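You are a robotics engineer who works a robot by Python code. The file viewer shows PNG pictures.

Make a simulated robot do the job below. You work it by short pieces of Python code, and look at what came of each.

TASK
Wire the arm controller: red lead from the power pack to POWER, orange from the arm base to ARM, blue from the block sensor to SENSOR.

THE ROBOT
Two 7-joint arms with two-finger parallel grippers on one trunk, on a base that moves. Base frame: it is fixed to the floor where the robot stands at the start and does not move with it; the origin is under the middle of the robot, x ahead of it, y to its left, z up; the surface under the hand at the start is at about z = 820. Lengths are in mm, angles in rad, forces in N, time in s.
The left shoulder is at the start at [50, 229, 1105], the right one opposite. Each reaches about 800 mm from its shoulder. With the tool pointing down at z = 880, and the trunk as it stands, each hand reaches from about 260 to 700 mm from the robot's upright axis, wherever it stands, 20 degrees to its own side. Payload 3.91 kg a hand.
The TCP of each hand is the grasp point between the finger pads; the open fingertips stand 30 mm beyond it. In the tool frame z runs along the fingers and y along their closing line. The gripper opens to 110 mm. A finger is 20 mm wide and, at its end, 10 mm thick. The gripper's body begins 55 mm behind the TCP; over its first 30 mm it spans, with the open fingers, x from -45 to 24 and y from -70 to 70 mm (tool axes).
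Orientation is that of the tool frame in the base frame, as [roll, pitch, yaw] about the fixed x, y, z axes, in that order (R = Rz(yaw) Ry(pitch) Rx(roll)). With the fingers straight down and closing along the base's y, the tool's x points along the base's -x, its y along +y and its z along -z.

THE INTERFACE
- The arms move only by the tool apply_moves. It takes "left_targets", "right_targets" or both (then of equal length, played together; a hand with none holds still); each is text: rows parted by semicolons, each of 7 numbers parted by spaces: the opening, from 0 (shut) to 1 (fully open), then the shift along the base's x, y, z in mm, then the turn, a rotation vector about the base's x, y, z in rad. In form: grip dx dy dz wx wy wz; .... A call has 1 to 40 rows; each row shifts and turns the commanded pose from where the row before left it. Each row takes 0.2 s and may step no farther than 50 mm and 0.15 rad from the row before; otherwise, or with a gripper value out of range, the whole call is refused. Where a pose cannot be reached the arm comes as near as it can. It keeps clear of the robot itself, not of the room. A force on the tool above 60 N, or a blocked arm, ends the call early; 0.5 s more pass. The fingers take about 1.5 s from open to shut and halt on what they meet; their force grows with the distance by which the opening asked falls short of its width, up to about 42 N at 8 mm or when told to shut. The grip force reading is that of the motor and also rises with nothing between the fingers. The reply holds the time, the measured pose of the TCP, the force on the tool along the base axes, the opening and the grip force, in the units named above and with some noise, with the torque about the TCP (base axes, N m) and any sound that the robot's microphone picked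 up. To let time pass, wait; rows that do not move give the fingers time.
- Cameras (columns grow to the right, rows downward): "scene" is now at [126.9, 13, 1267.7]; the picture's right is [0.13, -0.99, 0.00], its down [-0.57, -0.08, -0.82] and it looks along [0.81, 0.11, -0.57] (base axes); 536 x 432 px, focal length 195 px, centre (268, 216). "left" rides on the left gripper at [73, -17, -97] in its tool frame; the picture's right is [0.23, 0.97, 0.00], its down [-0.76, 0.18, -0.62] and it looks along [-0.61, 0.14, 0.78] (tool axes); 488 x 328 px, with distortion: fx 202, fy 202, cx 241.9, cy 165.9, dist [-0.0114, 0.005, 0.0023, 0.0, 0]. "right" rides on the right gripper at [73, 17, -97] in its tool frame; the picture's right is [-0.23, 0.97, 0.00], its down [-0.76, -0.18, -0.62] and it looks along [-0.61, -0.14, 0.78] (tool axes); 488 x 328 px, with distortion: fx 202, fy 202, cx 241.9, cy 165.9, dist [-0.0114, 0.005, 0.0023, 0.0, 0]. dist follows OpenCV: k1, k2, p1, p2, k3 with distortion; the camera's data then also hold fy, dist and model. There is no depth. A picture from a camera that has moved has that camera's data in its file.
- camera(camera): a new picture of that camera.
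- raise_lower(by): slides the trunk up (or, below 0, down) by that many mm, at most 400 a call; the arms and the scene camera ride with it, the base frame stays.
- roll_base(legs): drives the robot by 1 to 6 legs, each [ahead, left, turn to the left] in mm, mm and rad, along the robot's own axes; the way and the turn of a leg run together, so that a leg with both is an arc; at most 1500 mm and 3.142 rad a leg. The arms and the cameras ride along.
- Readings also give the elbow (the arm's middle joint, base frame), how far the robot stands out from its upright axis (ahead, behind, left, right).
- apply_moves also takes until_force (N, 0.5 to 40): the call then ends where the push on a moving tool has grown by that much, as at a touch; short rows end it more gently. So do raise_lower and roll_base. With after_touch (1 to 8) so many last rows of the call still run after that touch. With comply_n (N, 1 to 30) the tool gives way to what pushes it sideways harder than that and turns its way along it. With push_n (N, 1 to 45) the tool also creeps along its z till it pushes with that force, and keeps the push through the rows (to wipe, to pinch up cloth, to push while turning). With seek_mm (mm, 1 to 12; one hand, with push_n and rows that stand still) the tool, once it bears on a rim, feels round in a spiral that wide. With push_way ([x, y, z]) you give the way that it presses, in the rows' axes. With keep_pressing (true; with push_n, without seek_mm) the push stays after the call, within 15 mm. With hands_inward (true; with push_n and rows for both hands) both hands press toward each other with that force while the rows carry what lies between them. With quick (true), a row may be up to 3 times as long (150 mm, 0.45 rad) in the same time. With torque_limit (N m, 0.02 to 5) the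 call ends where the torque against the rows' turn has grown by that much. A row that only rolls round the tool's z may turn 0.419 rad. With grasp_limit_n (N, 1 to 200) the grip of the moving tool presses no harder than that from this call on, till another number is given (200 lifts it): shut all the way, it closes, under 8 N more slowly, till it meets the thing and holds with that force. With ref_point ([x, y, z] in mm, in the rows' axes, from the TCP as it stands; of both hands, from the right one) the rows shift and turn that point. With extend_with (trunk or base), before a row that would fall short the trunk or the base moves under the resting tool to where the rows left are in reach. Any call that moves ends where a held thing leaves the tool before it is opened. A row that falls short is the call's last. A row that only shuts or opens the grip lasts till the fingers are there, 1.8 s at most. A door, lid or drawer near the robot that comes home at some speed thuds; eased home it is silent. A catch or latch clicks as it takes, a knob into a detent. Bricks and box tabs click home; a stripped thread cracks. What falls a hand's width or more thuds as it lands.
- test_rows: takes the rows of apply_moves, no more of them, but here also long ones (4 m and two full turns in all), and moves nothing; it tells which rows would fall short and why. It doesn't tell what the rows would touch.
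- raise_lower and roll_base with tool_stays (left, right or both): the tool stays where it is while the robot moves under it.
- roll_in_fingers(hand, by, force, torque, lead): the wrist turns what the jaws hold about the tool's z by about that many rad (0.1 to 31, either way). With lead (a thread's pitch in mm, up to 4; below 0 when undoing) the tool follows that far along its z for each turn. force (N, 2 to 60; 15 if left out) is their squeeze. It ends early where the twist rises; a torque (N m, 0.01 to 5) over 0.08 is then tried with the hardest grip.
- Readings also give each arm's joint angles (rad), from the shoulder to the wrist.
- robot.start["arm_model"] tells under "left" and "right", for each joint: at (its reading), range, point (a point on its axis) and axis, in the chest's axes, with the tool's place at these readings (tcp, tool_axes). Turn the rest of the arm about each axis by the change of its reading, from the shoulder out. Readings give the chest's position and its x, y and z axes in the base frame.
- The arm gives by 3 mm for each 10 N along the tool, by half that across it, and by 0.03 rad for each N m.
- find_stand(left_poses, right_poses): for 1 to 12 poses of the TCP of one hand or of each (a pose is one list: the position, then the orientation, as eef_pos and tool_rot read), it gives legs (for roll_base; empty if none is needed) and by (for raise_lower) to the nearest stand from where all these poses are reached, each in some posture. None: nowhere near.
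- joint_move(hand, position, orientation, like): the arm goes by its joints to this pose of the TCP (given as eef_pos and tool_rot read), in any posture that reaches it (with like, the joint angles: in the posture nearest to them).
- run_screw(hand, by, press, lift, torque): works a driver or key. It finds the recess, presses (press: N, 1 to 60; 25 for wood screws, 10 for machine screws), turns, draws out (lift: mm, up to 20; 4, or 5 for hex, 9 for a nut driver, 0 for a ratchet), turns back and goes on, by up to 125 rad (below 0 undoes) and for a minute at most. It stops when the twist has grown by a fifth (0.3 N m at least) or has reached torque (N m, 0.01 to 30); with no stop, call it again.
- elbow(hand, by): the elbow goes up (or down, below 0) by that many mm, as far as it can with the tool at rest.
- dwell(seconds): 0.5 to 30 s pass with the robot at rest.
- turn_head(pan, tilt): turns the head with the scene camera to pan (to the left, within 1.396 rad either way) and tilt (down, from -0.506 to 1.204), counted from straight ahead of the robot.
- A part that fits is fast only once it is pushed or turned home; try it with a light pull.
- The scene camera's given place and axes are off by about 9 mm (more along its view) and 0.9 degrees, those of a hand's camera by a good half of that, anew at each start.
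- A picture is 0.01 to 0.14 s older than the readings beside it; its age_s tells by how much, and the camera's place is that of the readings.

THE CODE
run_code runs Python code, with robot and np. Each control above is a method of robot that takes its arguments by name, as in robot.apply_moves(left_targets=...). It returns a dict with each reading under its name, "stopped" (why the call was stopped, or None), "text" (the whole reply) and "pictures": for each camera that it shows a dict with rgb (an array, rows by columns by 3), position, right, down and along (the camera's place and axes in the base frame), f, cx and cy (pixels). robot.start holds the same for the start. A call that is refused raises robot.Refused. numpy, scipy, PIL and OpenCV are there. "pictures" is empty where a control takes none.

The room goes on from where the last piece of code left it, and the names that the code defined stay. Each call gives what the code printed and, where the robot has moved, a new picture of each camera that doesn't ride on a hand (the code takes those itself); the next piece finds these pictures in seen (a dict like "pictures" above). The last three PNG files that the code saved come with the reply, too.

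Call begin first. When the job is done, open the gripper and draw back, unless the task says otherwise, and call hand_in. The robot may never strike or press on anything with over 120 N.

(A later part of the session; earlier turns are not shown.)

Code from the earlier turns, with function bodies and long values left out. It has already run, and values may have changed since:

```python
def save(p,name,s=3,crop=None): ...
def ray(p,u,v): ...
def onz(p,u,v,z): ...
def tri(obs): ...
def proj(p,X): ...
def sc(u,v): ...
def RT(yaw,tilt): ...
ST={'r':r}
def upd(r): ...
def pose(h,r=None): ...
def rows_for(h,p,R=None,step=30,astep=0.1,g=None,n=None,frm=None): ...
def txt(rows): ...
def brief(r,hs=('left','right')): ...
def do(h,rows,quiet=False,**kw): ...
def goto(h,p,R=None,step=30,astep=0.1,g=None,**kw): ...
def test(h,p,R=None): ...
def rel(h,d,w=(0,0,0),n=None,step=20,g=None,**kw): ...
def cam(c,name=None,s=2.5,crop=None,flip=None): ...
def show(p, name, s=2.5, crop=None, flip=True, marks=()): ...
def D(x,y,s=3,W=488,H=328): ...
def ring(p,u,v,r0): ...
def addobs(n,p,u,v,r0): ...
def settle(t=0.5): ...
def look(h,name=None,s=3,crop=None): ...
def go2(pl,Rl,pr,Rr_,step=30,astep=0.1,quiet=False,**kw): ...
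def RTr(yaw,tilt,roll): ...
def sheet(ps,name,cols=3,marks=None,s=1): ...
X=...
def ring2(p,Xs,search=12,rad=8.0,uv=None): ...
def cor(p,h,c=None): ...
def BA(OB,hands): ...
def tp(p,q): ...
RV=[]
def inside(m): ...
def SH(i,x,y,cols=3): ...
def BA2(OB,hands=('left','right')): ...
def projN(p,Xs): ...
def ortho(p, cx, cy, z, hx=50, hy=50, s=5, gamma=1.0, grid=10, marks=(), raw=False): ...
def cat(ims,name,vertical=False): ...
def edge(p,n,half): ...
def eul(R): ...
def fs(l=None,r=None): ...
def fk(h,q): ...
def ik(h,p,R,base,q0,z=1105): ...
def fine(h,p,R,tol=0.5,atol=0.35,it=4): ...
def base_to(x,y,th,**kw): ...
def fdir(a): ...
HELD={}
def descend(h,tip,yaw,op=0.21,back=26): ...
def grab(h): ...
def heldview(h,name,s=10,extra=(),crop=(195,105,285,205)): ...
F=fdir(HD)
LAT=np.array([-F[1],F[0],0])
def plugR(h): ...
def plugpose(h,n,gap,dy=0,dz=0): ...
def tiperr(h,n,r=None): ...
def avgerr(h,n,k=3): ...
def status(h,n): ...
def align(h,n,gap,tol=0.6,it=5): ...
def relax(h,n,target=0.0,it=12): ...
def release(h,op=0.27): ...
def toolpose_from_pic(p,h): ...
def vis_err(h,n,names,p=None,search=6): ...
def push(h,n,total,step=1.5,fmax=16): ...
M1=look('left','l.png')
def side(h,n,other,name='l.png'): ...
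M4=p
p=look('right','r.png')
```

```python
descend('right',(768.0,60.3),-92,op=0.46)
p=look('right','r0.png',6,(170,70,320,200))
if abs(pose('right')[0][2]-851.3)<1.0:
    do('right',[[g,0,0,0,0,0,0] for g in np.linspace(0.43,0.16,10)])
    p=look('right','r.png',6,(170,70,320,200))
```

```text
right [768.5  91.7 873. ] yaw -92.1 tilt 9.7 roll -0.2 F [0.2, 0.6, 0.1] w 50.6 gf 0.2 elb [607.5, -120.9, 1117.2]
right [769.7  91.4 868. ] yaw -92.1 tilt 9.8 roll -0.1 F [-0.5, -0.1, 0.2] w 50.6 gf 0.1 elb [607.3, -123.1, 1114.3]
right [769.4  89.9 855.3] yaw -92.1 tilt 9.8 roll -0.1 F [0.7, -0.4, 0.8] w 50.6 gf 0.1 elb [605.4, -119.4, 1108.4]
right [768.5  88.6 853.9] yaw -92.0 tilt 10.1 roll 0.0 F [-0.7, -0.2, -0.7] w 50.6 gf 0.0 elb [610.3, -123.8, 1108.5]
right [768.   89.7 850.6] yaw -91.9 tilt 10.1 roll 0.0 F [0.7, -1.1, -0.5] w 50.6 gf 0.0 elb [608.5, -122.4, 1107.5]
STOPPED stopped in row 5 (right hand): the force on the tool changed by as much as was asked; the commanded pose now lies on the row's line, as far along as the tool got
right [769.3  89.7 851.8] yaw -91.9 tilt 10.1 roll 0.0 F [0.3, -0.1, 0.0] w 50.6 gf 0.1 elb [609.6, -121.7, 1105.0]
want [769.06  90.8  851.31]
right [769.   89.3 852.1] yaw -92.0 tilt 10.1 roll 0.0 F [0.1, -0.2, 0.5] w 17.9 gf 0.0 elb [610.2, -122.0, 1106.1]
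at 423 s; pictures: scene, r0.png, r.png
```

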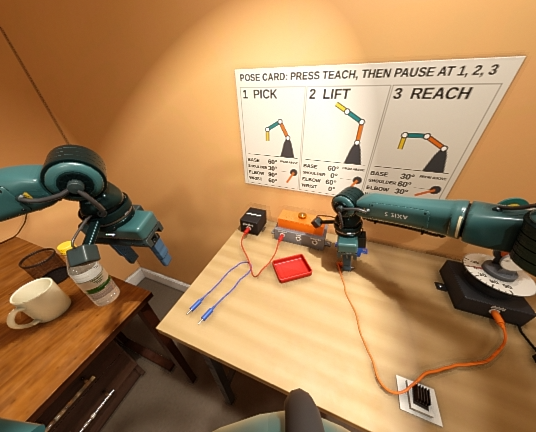

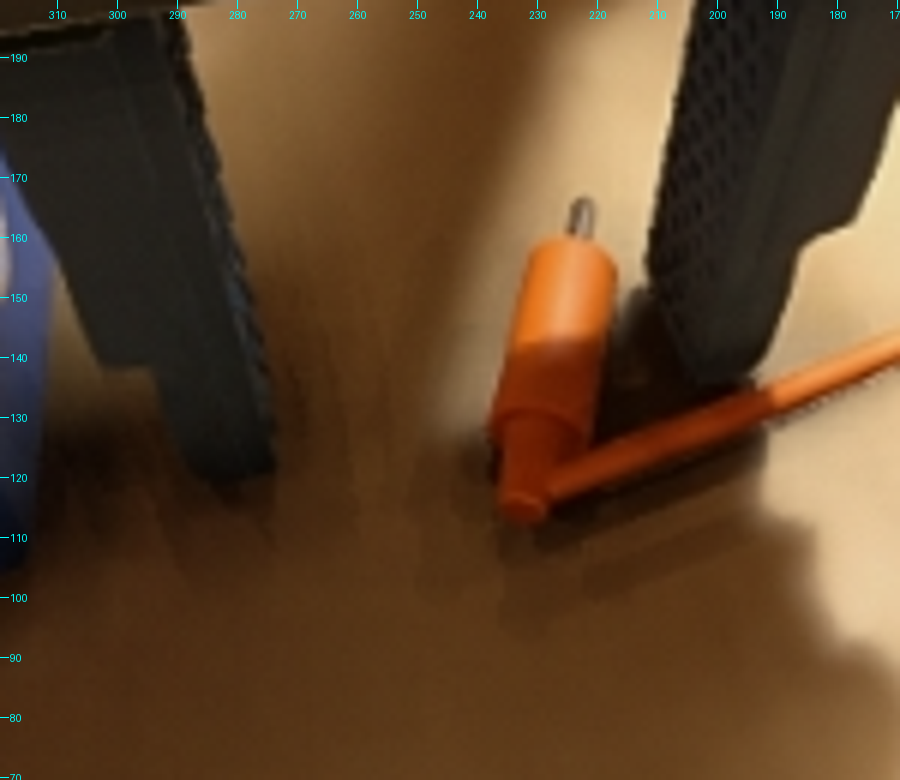

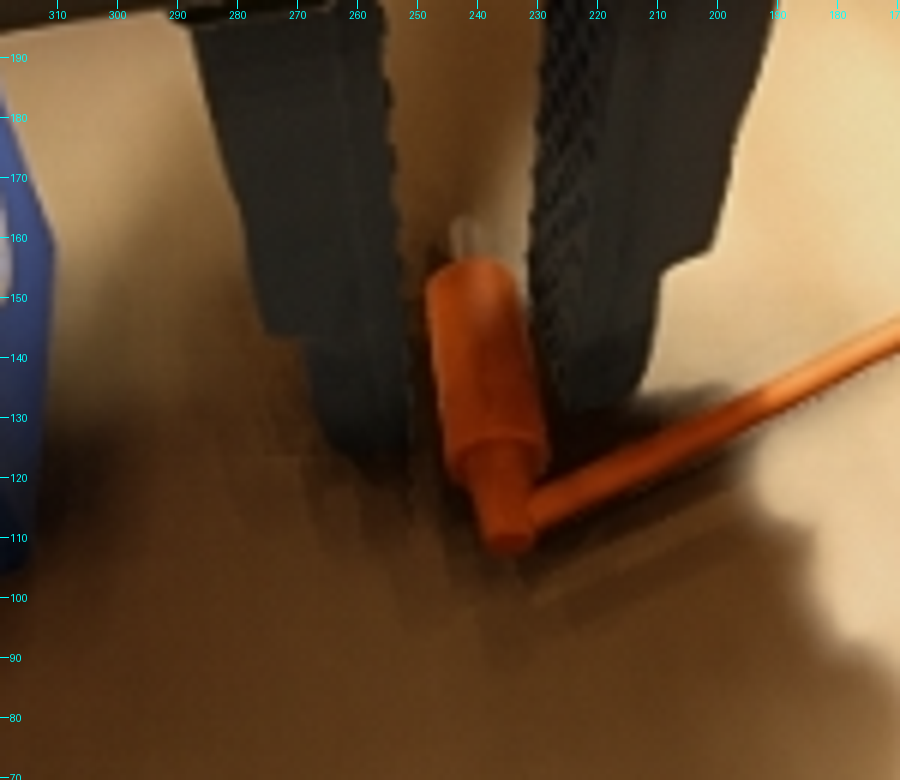

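```python
rel('right',-6.0*fdir(-92)+[0,0,0.3],n=4,until_force=3)
rel('right',[0,0,-4],n=4,until_force=2.5)
rel('right',[0,0,0],n=3,g=0.125)
p=look('right','r.png',10,(195,105,285,205)); brief(ST['r'],('right',))
```

```text
right [770.4  93.3 851.6] yaw -92.0 tilt 10.1 roll 0.0 F [0.3, -0.5, -0.2] w 17.9 gf 0.0 elb [608.5, -114.9, 1106.6]
right [770.2  93.5 851.2] yaw -91.9 tilt 10.1 roll 0.0 F [0.1, 0.6, 1.1] w 17.9 gf 0.0 elb [608.5, -114.9, 1106.6]
STOPPED stopped in row 3 (right hand): the force on the tool changed by as much as was asked; the commanded pose now lies on the row's line, as far along as the tool got
right [769.4  96.1 850.4] yaw -92.0 tilt 10.1 roll 0.0 F [0.2, 0.7, 0.3] w 13.8 gf 0.1 elb [609.7, -115.2, 1106.4]
right [769.4  96.1 850.4] yaw -91.9 tilt 10.1 roll 0.0 F [-0.5, 0.2, 0.3] w 13.8 gf 0.0 elb [609.7, -115.2, 1106.4]
at 427 s; pictures: scene, r.png
```

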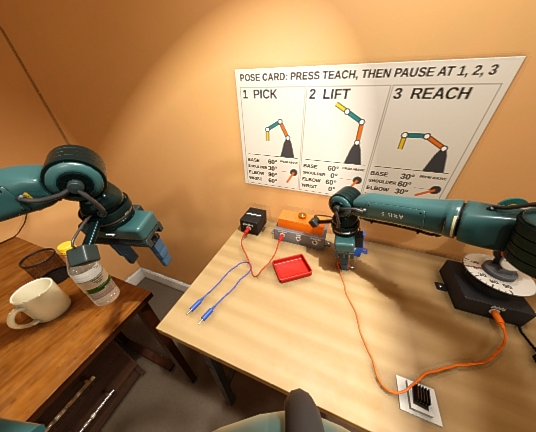

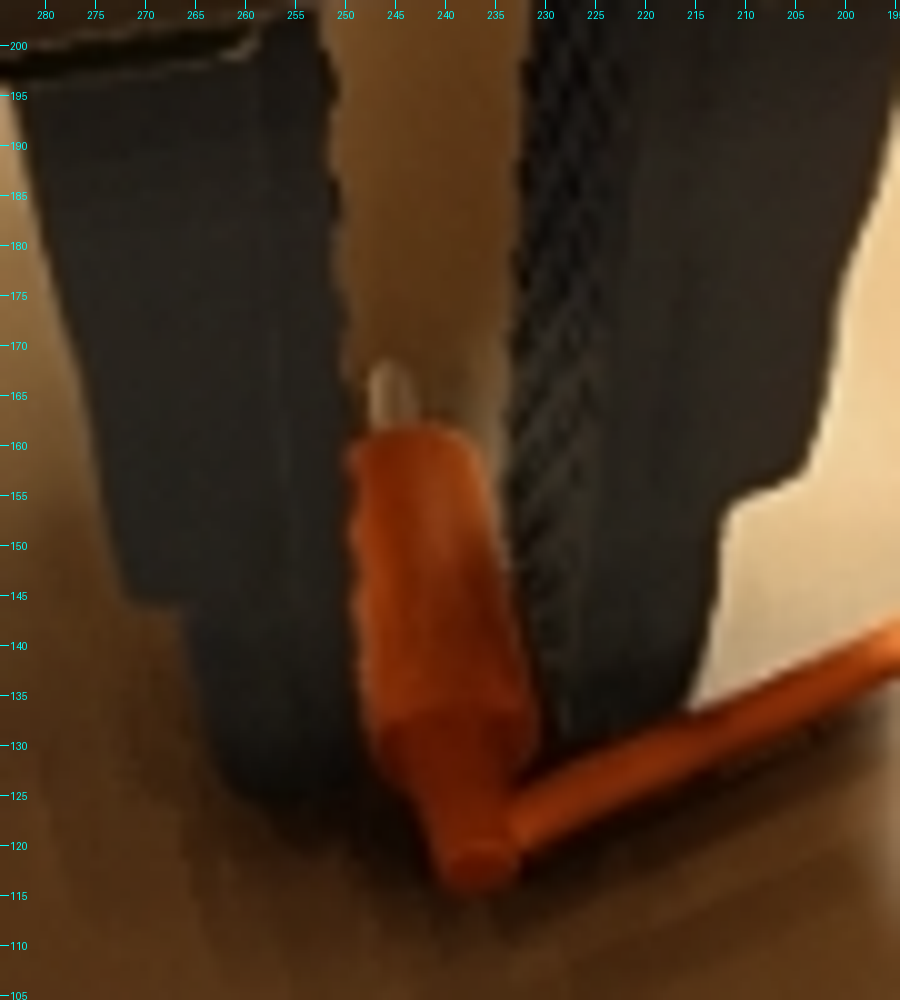

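```python
rel('right',[0,0,0],n=4,g=0.0); settle(); brief(ST['r'],('right',))
HELD['right']['ax']=np.array([-np.cos(np.radians(10)),0,np.sin(np.radians(10))])
HELD['right']['tip']=np.array([-25.4,1.0,30.4])+3.4*HELD['right']['ax']
rel('right',[-5,0,50],step=10)
p=heldview('right','a.png')
goto('right',[750,130,935],RT(-45,10),step=12,astep=0.06,until_force=5)
```

```text
right [769.4  96.1 850.5] yaw -91.9 tilt 10.1 roll 0.0 F [0.2, -0.8, -0.2] w 10.7 gf 42.1 elb [609.7, -115.2, 1106.4]
right [769.4  96.1 850.5] yaw -91.9 tilt 10.1 roll 0.0 F [-0.9, -0.2, 0.0] w 10.7 gf 41.9 elb [609.7, -115.2, 1106.4]
right [764.4  94.2 902.4] yaw -91.9 tilt 10.1 roll 0.0 F [-0.4, -0.6, 0.4] w 10.7 gf 42.0 elb [606.2, -121.5, 1128.5]
right [749.7 131.5 931.1] yaw -45.3 tilt 10.0 roll 0.1 F [-0.4, -0.1, -0.6] w 10.7 gf 42.2 elb [605.9, -120.9, 1147.9]
at 434 s; pictures: scene, a.png
```

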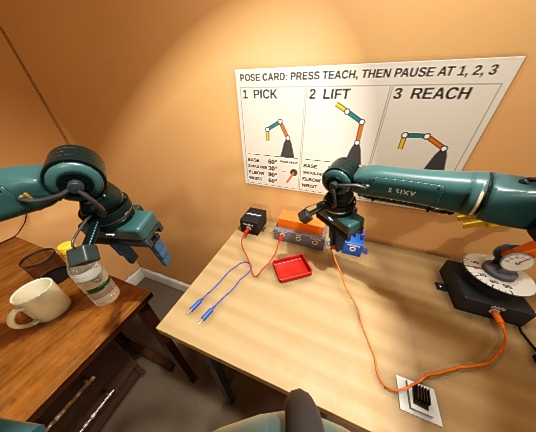

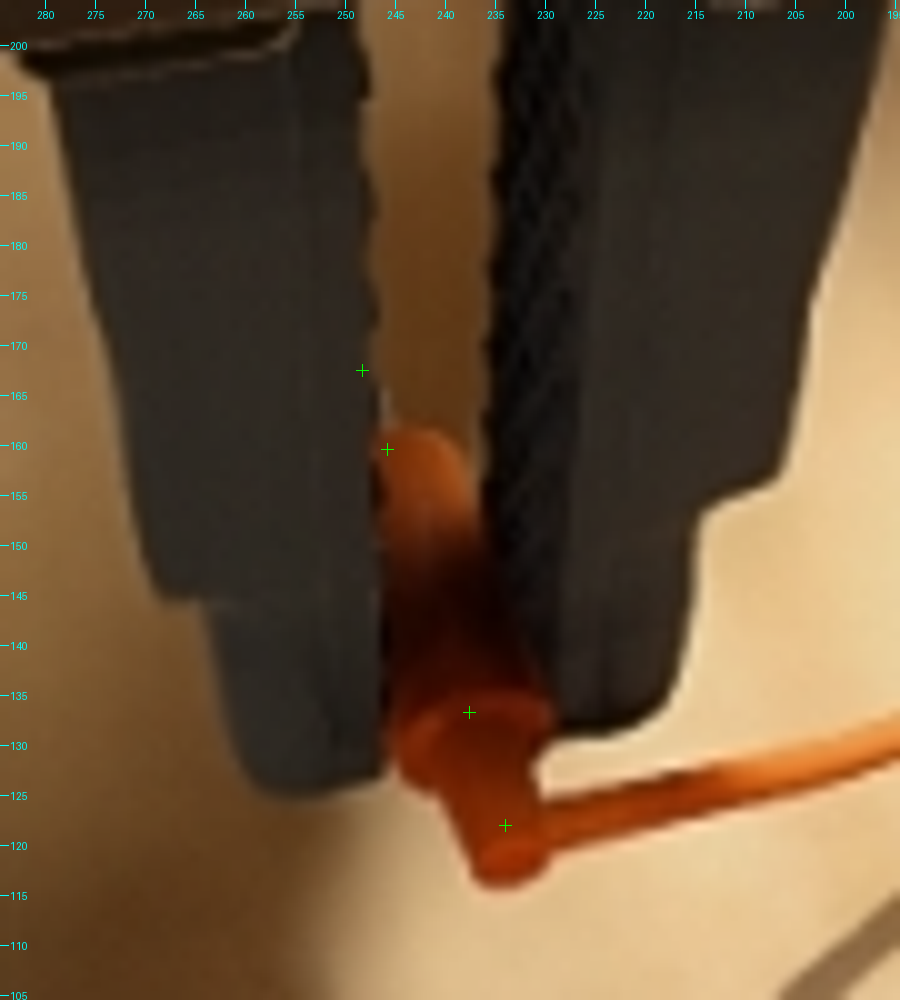

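```python
pr,R=plugpose('right','ARM',14,0,50)
goto('right',pr,R,step=10,astep=0.06,until_force=5)
pr,R=plugpose('right','ARM',10,0.8,0)
goto('right',pr,R,step=6,until_force=4)
e,dl,p=vis_err('right','ARM',['SENSOR','sens'])
show(p,'r.png',3)
p=heldview('right','a.png',extra=[X['ARM']+dl])
```

```text
right [777.5 242.9 925.8] yaw -3.2 tilt 10.1 roll -0.2 F [0.6, -0.7, -0.3] w 10.7 gf 41.9 elb [609.1, -18.8, 1132.0]
right [777.7 243.9 874.5] yaw -3.8 tilt 10.2 roll -0.2 F [-0.1, 0.2, -0.2] w 10.7 gf 41.9 elb [609.0, -17.3, 1107.0]
rings ['SENSOR', 'sens'] shift [ 0.29  1.02 -1.32] res [ 0.19  0.08 -0.22  0.06] => tip err [-10.88   0.02   1.8 ] by readings [-11.87   0.21   1.19]
at 442 s; pictures: scene, r.png, a.png
```

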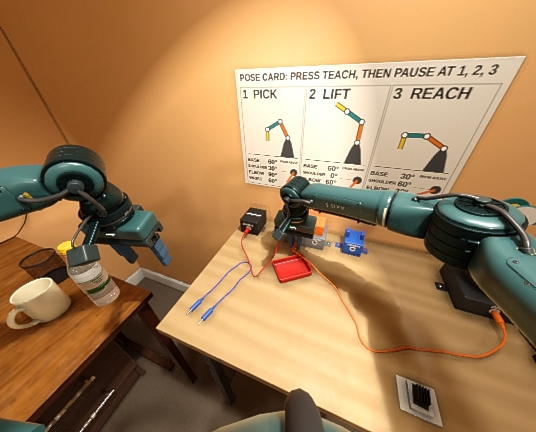

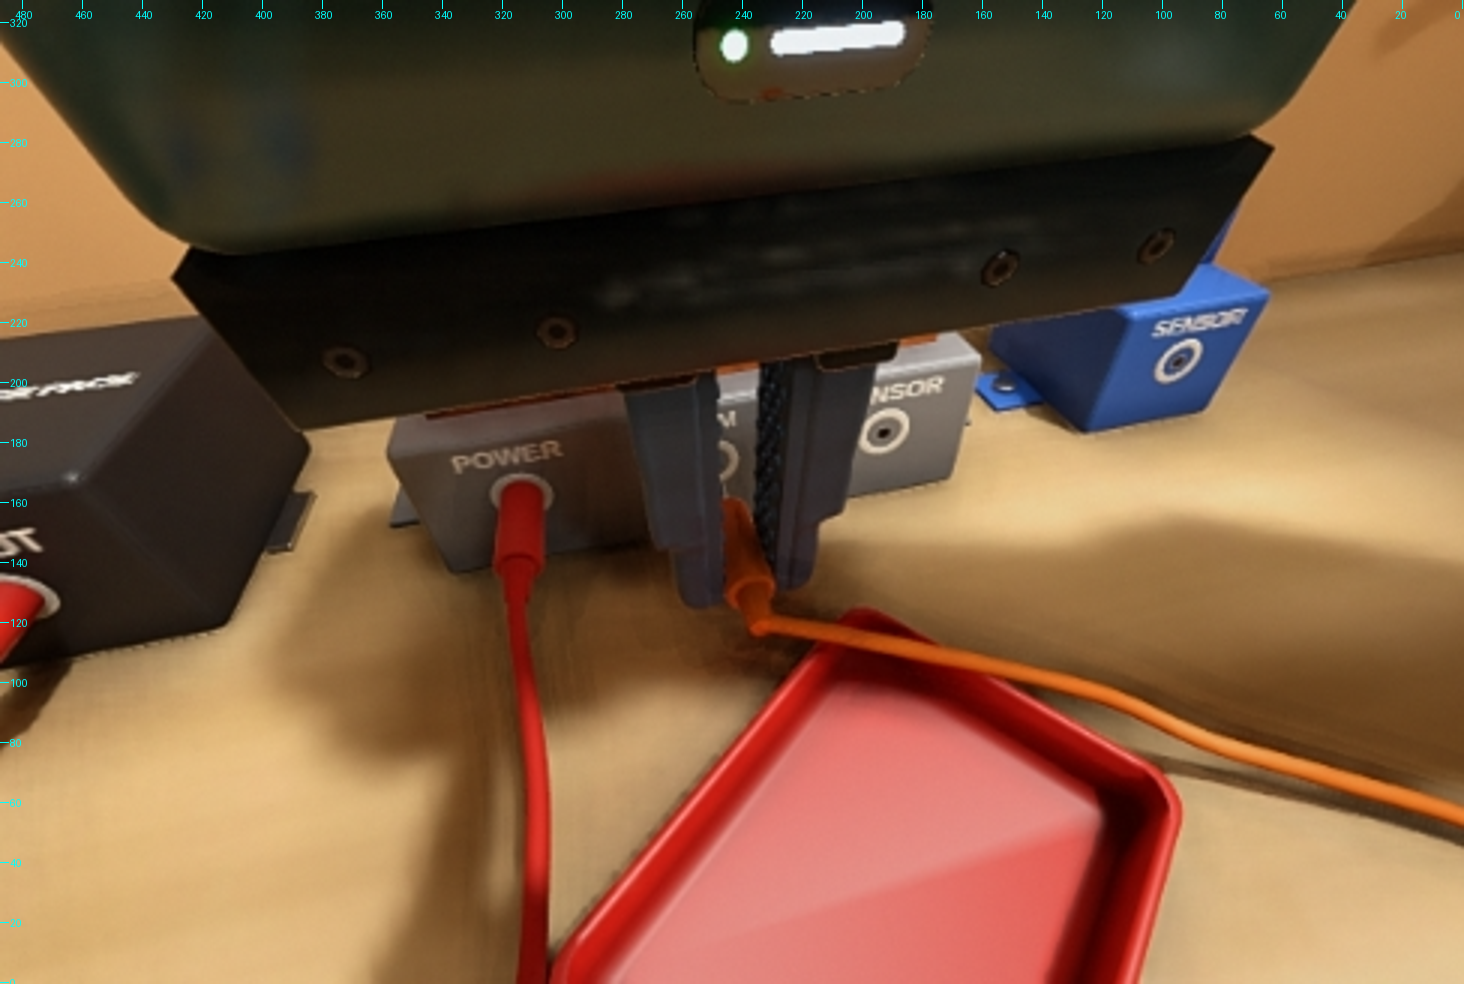

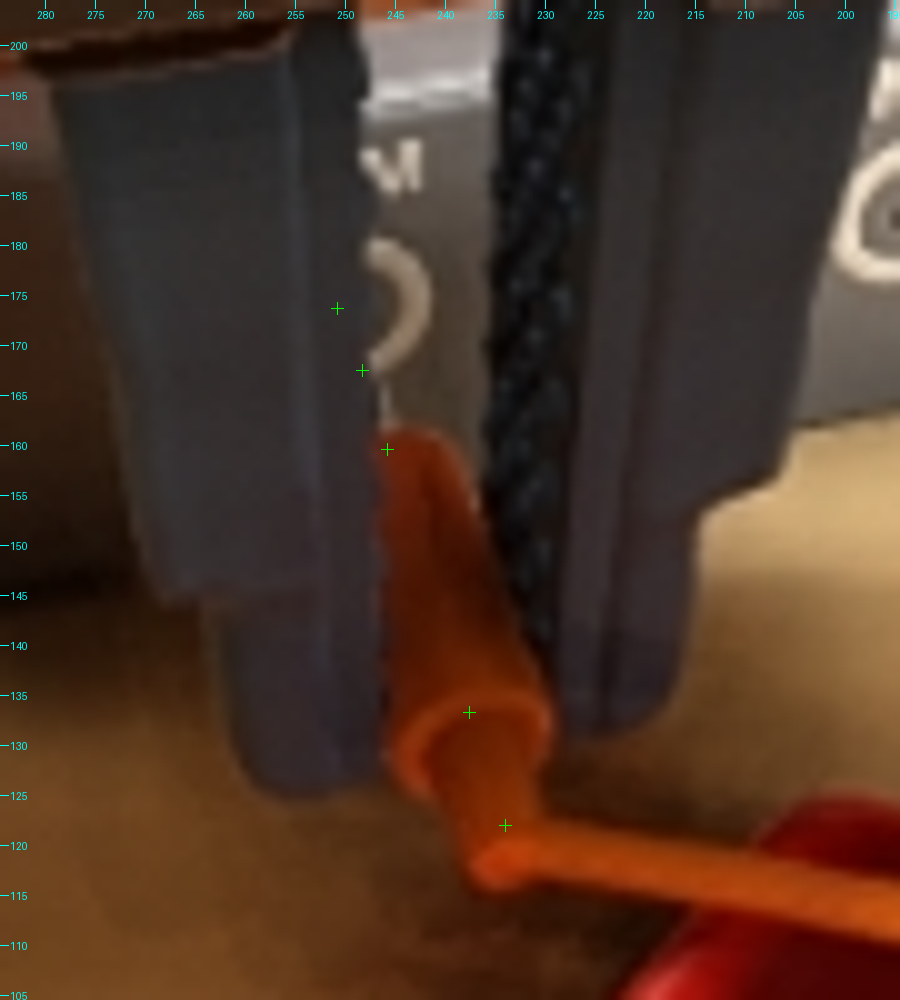

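```python
rel('right',F*7+[0,0,-0.8],n=4,until_force=4)
e,dl,p=vis_err('right','ARM',['SENSOR','sens'])
d=np.clip(np.array([0.2,1.15])-e[1:],-1.5,1.5)
if np.linalg.norm(d)>0.7:
    rel('right',LAT*d[0]+[0,0,d[1]],n=2,until_force=3); e,dl,p=vis_err('right','ARM',['SENSOR','sens'])
rel('right',F*12,n=12,until_force=3)
e,dl,p=vis_err('right','ARM',['SENSOR','sens']); status('right','ARM')
p=heldview('right','a.png',extra=[X['ARM']+dl])
```

```text
right [787.  243.8 873.2] yaw -3.8 tilt 10.1 roll -0.1 F [-0.2, 0.2, 0.1] w 10.7 gf 41.9 elb [606.3, -13.5, 1104.3]
rings ['SENSOR', 'sens'] shift [ 0.23  1.08 -0.49] res [ 0.05 -0.01 -0.06  0.07] => tip err [-2.19 -1.08  0.5 ] by readings [-2.91 -1.33  0.32]
right [786.1 244.5 872.9] yaw -3.8 tilt 10.2 roll -0.2 F [-0.1, -0.4, 0.2] w 10.7 gf 41.5 elb [605.6, -9.3, 1105.0]
rings ['SENSOR', 'sens'] shift [ 0.51  1.26 -0.2 ] res [ 0.01 -0.01 -0.02  0.03] => tip err [-3.47  0.36  0.36] by readings [-3.89  1.52 -0.58]
right [793.  244.  873.3] yaw -3.8 tilt 10.2 roll -0.1 F [-0.1, 0.3, -0.2] w 10.7 gf 42.7 elb [605.3, -13.6, 1103.8]
STOPPED stopped in row 7 (right hand): the force on the tool changed by as much as was asked; the commanded pose now lies on the row's line, as far along as the tool got
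rings ['SENSOR', 'sens'] shift [ 0.33  1.31 -0.7 ] res [ 0.09  0.04 -0.11  0.03] => tip err [0.18 0.17 0.35] by readings [ 0.29  1.11 -0.71]
tip (along,lat,up) [ 0.29  1.11 -0.71] force [-0.54 -1.04  0.9 ] tq [-0.02, 0.02, 0.01] w 10.7
at 449 s; pictures: scene, a.png
```

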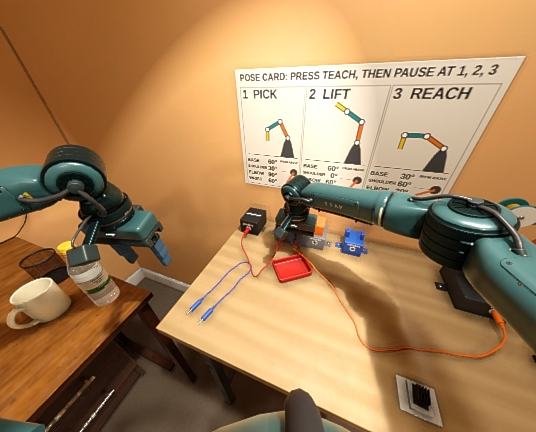

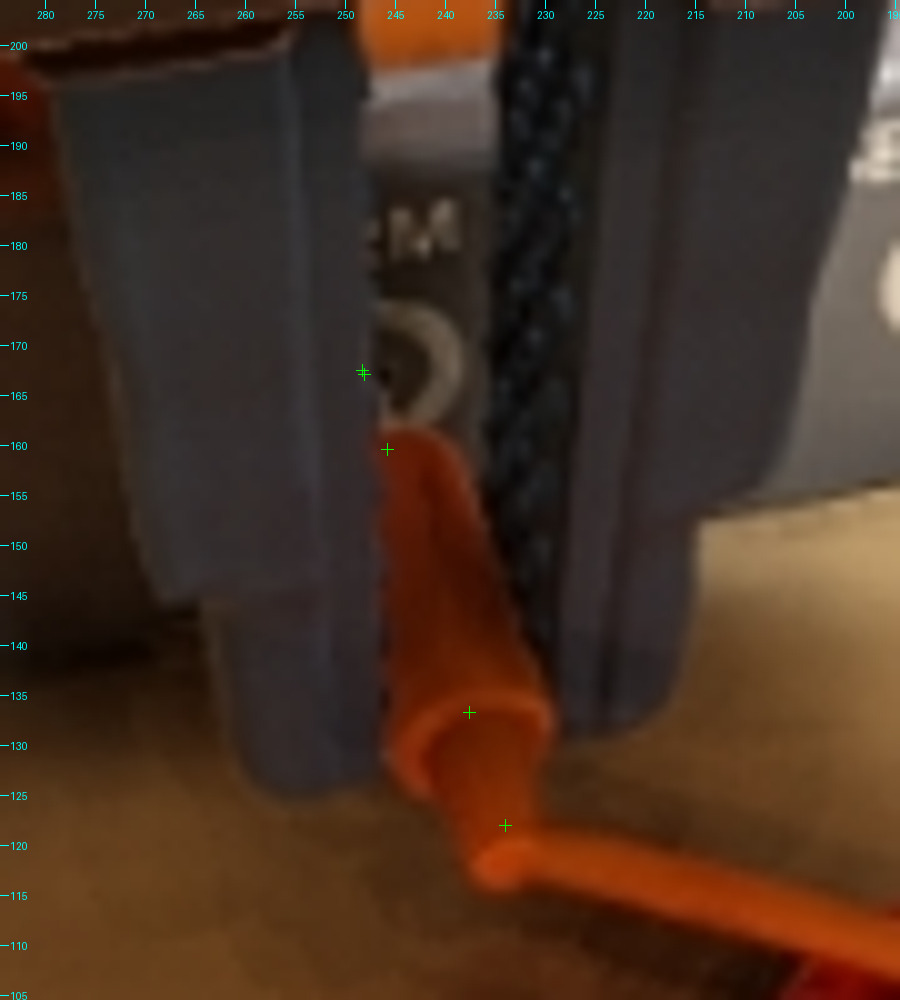

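```python
rel('right',[0,0,0.6],n=1,quiet=True)
push('right','ARM',9,1.5,10)
e,dl,p=vis_err('right','ARM',['SENSOR','sens'])
```

```text
0 [2.93 0.15 0.95] [-1.8  -3.22  0.3 ] [-0.04, 0.05, -0.09] []
1 [3.16 0.06 0.99] [-2.99 -1.89  1.3 ] [-0.05, -0.02, -0.05] []
2 [ 3.03  0.62 -0.05] [-4.17 -0.66  2.  ] [-0.04, 0.02, -0.04] []
3 [5.2  0.35 0.22] [-2.9  -1.69  1.5 ] [0.0, 0.04, -0.04] []
4 [6.42 0.13 0.12] [-3.85 -0.84  1.3 ] [-0.02, 0.06, 0.01] []
5 [6.74 1.43 0.42] [-6.17 -3.8   3.1 ] [-0.09, 0.07, -0.11] []
rings ['SENSOR', 'sens'] shift [ 0.49  1.62 -0.67] res [ 0.07  0.02 -0.1   0.05] => tip err [ 6.98 -0.1   1.1 ] by readings [6.74 1.43 0.42]
at 456 s; pictures: scene
```

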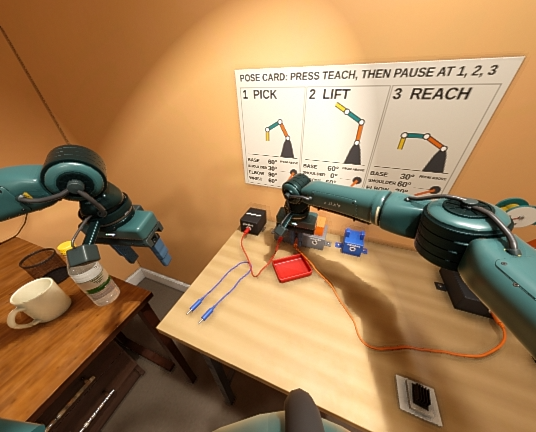

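```python
push('right','ARM',18,1.5,16)
e,dl,p=vis_err('right','ARM',['SENSOR','sens'])
```

```text
0 [6.84 1.55 0.38] [-6.67 -2.32  0.4 ] [-0.05, 0.19, -0.07] []
1 [7.73 0.01 0.85] [-9.96 -4.13 -0.1 ] [-0.05, 0.21, -0.1] []
2 [9.04 1.26 1.61] [-10.54  -2.87   0.4 ] [-0.07, 0.22, -0.11] []
3 [9.36 1.31 1.55] [-12.29  -3.68   2.2 ] [-0.05, 0.27, -0.12] []
4 [11.12  1.08  0.38] [-8.29 -0.42 -0.7 ] [-0.02, 0.19, -0.01] ['heard: snap']
5 [12.79 -0.92  1.02] [-8.56 -0.84 -0.4 ] [0.0, 0.21, -0.01] []
6 [12.23  0.08 -0.08] [-11.39  -2.12   1.9 ] [-0.03, 0.23, -0.07] []
7 [12.32  0.1  -0.12] [-15.64  -1.48   1.2 ] [-0.06, 0.3, -0.06] []
8 [12.19  0.2  -0.18] [-17.08  -2.38   0.5 ] [-0.04, 0.3, -0.08] []
rings ['SENSOR', 'sens'] shift [ 0.04  2.37 -1.51] res [ 0.18  0.05 -0.22  0.1 ] => tip err [12.88 -0.38  0.67] by readings [12.19  0.2  -0.18]
at 466 s; pictures: scene
```

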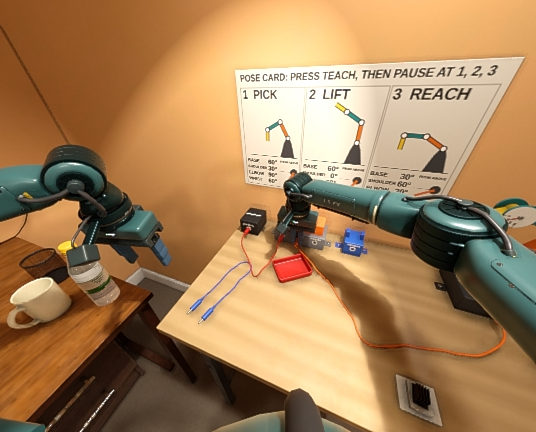

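```python
relax('right','ARM',2.5)
release('right',op=0.2)
rel('right',-F*50+[0,0,25],g=0.9)
p=look('right','r.png')
goto('right',[620,100,1000],RT(0,10))
S4=cam('scene'); show(S4,'s.png',7,(160,200,350,340),flip=False)
```

```text
[12.29  0.2  -0.18] [-17.3   -3.69   1.1 ]
  [12.26  0.2  -0.19] [-15.01  -3.45  -0.6 ]
  [12.28  0.18 -0.01] [-6.95  0.56 -2.4 ]
  [12.31  0.11 -0.08] [-5.06  0.78 -2.8 ]
  [12.34  0.04 -0.01] [-2.93  0.42  0.7 ]
  [12.27 -0.   -0.08] [-1.45  2.31 -1.2 ]
  [12.26  0.07 -0.08] [-1.47  2.61  0.2 ]
  [12.26  0.1  -0.08] [-0.16  0.89 -0.3 ]
  [12.26  0.1  -0.08] [-0.23  0.49  0.1 ]
  [12.34  0.03 -0.04] [2.79 1.88 1.9 ]
right [803.  242.6 872.6] yaw -3.8 tilt 10.0 roll -0.0 F [0.7, -0.2, -0.4] w 21.5 gf 0.1 elb [604.4, -2.5, 1098.1]
right [799.  242.3 913.2] yaw -3.6 tilt 10.1 roll -0.0 F [-0.5, 0.9, 0.4] w 21.5 gf 0.1 elb [605.5, -10.0, 1122.9]
right [748.4 244.9 939.1] yaw -3.6 tilt 10.1 roll -0.1 F [0.5, 0.2, 0.3] w 94.6 gf 1.4 elb [608.6, -35.2, 1138.7]
right [617.8  99.6 999.6] yaw -0.2 tilt 10.2 roll 0.4 F [0.4, 0.1, -0.4] w 98.9 gf 0.0 elb [577.3, -200.7, 1173.8]
at 484 s; pictures: scene, r.png, s.png
```

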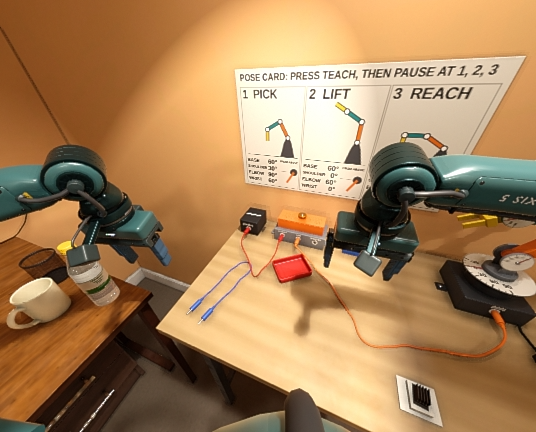

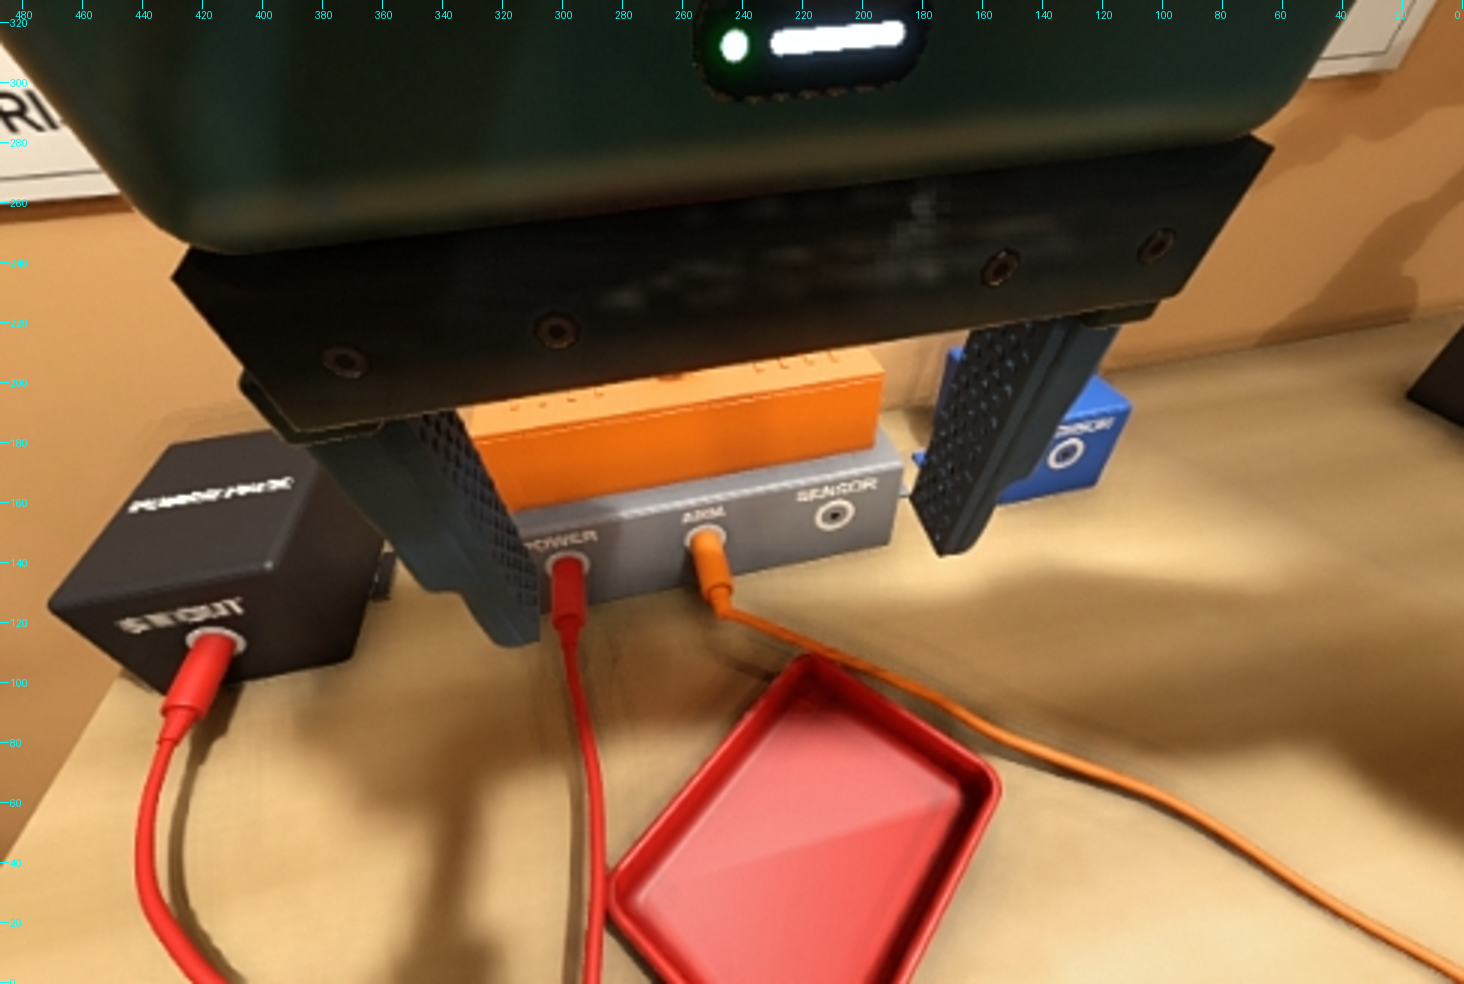

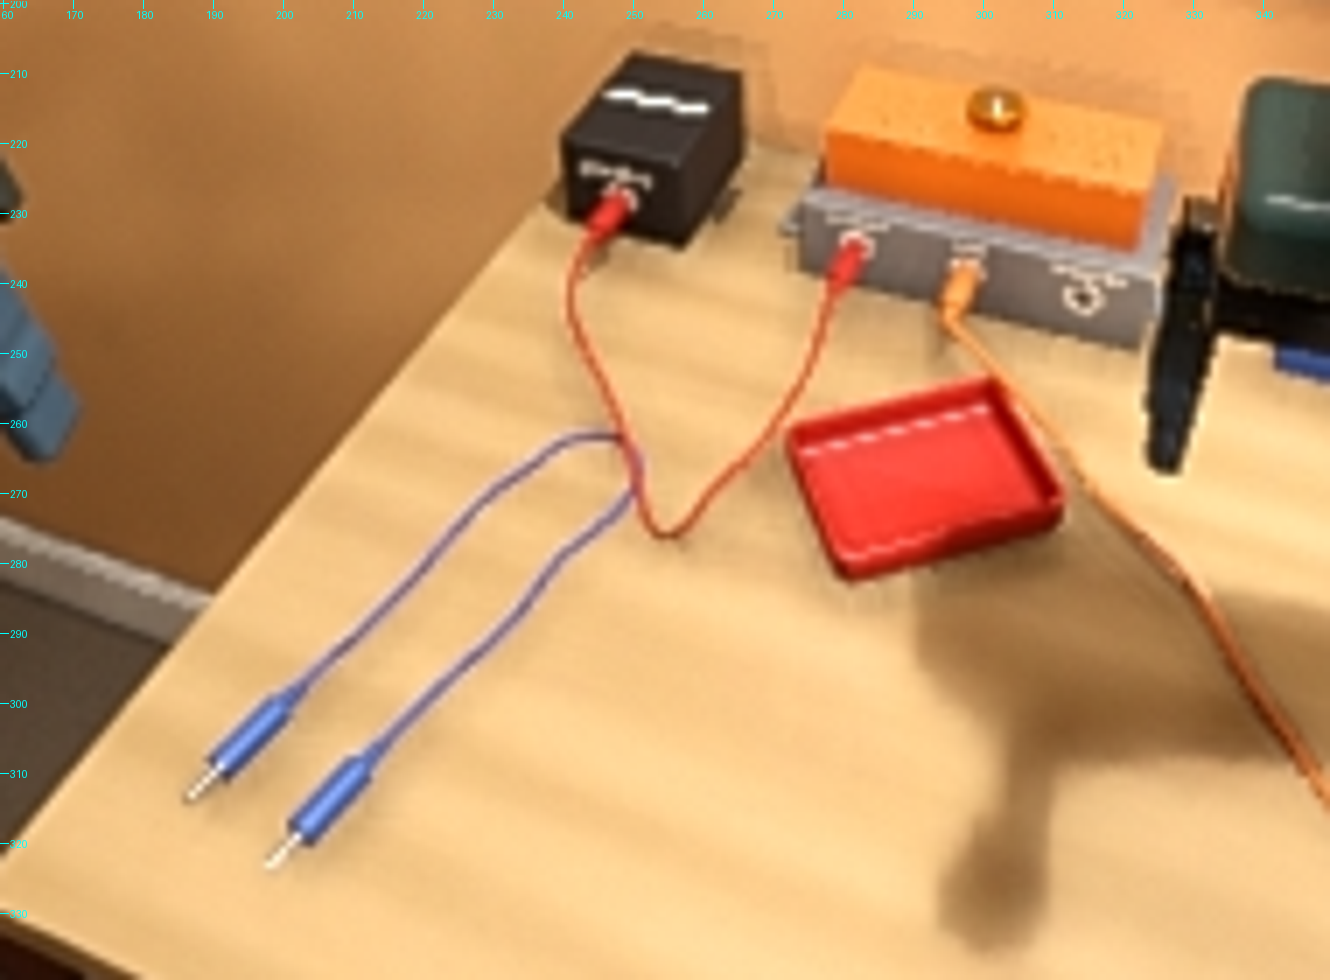

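```python
print(onz(S4,198,323,825.7),onz(S4,211,309,825.7),onz(S4,186,314,825.7),onz(S4,200,300,825.7))
qr=np.array([1.8,0.2,-1.9,1.5,-1.3,1.3,1.8]);ql=np.array([2.0,0.8,-1.9,2.0,-1.3,1.3,0.5])
for b in [(205,146,0.197),(195,170,0.2),(190,170,0.3),(170,170,0.35),(150,200,0.3)]:
    print(b,'R',ik('right',[525,385,851],RT(162,10),b,qr)); print('     L',ik('left',[540,420,851],RT(162,10),b,ql))
```

```text
[502.28 399.85 825.7 ] [540.16 389.13 825.7 ] [512.03 438.77 825.7 ] [552.85 427.72 825.7 ]
(205, 146, 0.197) R ('err 0.0', array([ 1.48, -0.23, -1.7 ,  1.26, -1.46,  1.37,  1.98]), 'margin 0.17', array([ 571.73,   76.97, 1076.92]))
     L ('err 0.0', array([ 1.64,  0.82, -1.88,  1.97, -1.52,  1.46,  0.62]), 'margin 0.54', array([ 387.23,  634.67, 1114.81]))
(195, 170, 0.2) R ('err 0.0', array([ 1.51, -0.14, -1.72,  1.35, -1.44,  1.35,  1.98]), 'margin 0.26', array([ 574.13,   78.05, 1083.57]))
     L ('err 0.0', array([ 1.65,  0.73, -1.88,  1.94, -1.5 ,  1.44,  0.66]), 'margin 0.56', array([ 397.85,  642.24, 1116.98]))
(190, 170, 0.3) R ('err 0.0', array([ 1.54, -0.02, -1.75,  1.44, -1.42,  1.31,  2.04]), 'margin 0.38', array([ 593.6 ,   81.25, 1091.84]))
     L ('err 0.0', array([ 1.65,  0.57, -1.89,  1.82, -1.47,  1.43,  0.6 ]), 'margin 0.57', array([ 383.09,  629.03, 1120.87]))
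(170, 170, 0.35) R ('err 0.0', array([ 1.55,  0.05, -1.76,  1.44, -1.41,  1.3 ,  2.02]), 'margin 0.46', array([ 586.22,   80.96, 1094.74]))
     L ('err 0.0', array([ 1.65,  0.46, -1.89,  1.67, -1.44,  1.44,  0.52]), 'margin 0.57', array([ 366.08,  612.91, 1121.53]))
(150, 200, 0.3) R ('err 0.0', array([ 1.55,  0.09, -1.76,  1.45, -1.4 ,  1.31,  1.94]), 'margin 0.49', array([ 564.41,   79.85, 1096.25]))
     L ('err 0.0', array([ 1.65,  0.42, -1.88,  1.63, -1.42,  1.43,  0.56]), 'margin 0.57', array([ 375.93,  622.69, 1120.82]))
at 484 s; pictures: none, as the robot has not moved
```

```python
goto('left',[560,520,1050],RT(80,10),g=0.4)
goto('right',[600,100,1000],RT(-90,10),g=0.55)
base_to(180,170,0.33)
goto('right',[560,230,980],RT(-160,10))
t=test('right',[530,380,920],RT(162,10))
if 'every row' in t['text']:
    goto('right',[530,380,920],RT(162,10),step=20)
    goto('right',[535,392,895],RT(162,10),step=10)
    p=look('right','r.png')
    cat([ortho(cor(p,'right'),530,405,825.7,50,50,8)],'o.png')
```

```text
left [ 559.9  519.3 1050.3] yaw 80.1 tilt 10.2 roll -0.0 F [-0.1, -0.3, 0.9] w 44.2 gf 0.0 elb [318.3, 664.2, 1170.7]
right [ 604.2   99.3 1001.1] yaw -89.8 tilt 9.9 roll 0.3 F [0.8, -0.3, -0.1] w 60.8 gf 0.1 elb [580.7, -165.3, 1195.8]
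base [185.8, 169.8, 0.327] [475.0, 295.0, 549.0, 442.0]
left [ 484.7  585.3 1051.5] yaw 87.4 tilt 10.1 roll -0.1 F [0.6, 0.9, 0.0] w 44.2 gf 0.1 elb [230.2, 696.9, 1173.1]
right [ 581.4  173.2 1000.4] yaw -82.2 tilt 9.9 roll 0.1 F [-1.3, -0.8, 0.3] w 60.8 gf 0.0 elb [595.1, -90.8, 1199.6]
right [560.  230.  979.1] yaw -160.1 tilt 9.9 roll 0.3 F [0.7, -1.2, 0.4] w 60.8 gf 0.0 elb [598.4, -57.5, 1200.1]
every row is in reach
right [532.4 382.8 921. ] yaw 161.8 tilt 10.0 roll -0.1 F [0.1, 0.5, -0.1] w 60.8 gf 0.1 elb [588.0, 81.1, 1180.1]
right [533.5 391.  893.5] yaw 162.3 tilt 10.1 roll -0.3 F [-0.1, -0.4, 0.0] w 60.8 gf 0.0 elb [584.1, 90.1, 1165.7]
at 499 s; pictures: scene, r.png, o.png
```

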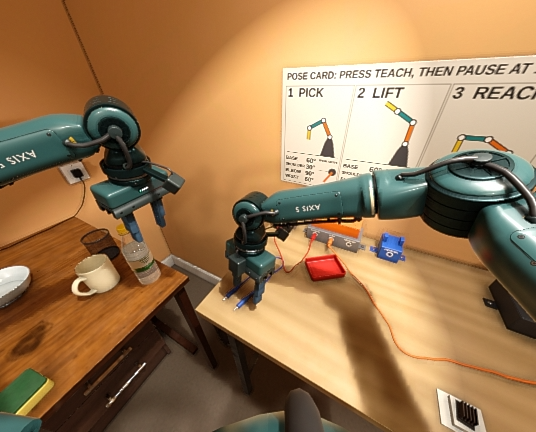

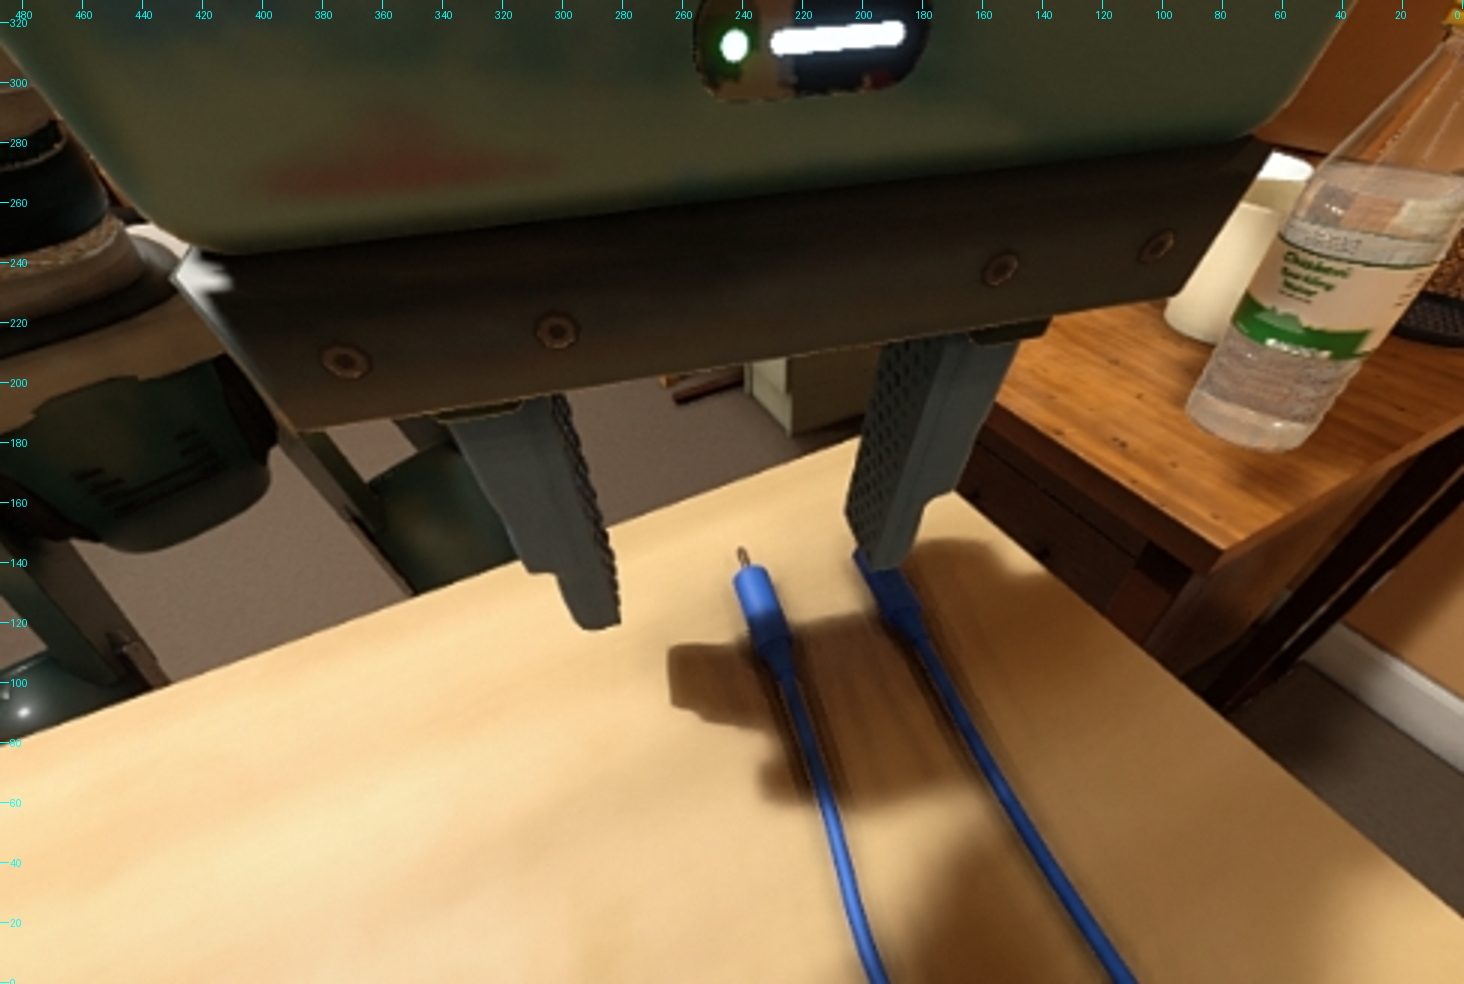

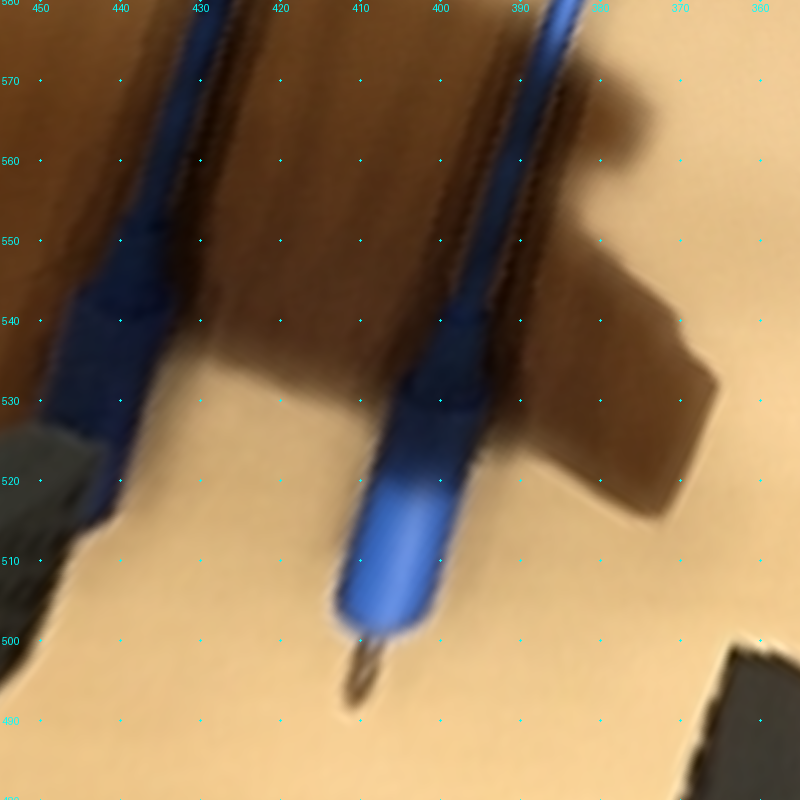

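```python
descend('right',(495.3,409.9),163.8,op=0.22,back=27)
p=look('right','r.png',8,(190,80,290,180))
```

```text
right [525.6 402.2 873.6] yaw 163.9 tilt 9.8 roll 0.1 F [0.8, 0.6, -0.4] w 23.6 gf 0.0 elb [578.8, 107.7, 1152.2]
right [524.  400.5 869.2] yaw 163.8 tilt 10.1 roll 0.5 F [-0.9, 0.7, 0.4] w 23.6 gf 0.1 elb [578.3, 107.1, 1147.2]
right [526.4 401.  852.3] yaw 163.7 tilt 9.8 roll 0.1 F [-0.5, 0.8, -0.4] w 23.6 gf 0.0 elb [579.2, 111.9, 1139.5]
right [525.8 401.  853.9] yaw 164.0 tilt 10.3 roll 0.1 F [-0.3, -0.3, 0.3] w 23.6 gf 0.1 elb [582.3, 107.3, 1143.1]
right [528.7 401.9 851.7] yaw 164.0 tilt 10.3 roll 0.1 F [0.0, 1.0, 0.4] w 23.6 gf 0.0 elb [577.4, 107.7, 1138.0]
STOPPED stopped in row 6 (right hand): the force on the tool changed by as much as was asked; the commanded pose now lies on the row's line, as far along as the tool got
right [526.  401.8 852.4] yaw 164.0 tilt 10.3 roll 0.1 F [0.2, 0.0, -0.9] w 23.6 gf 0.0 elb [579.9, 109.0, 1139.8]
want [525.56 401.11 851.31]
at 513 s; pictures: scene, r.png
```

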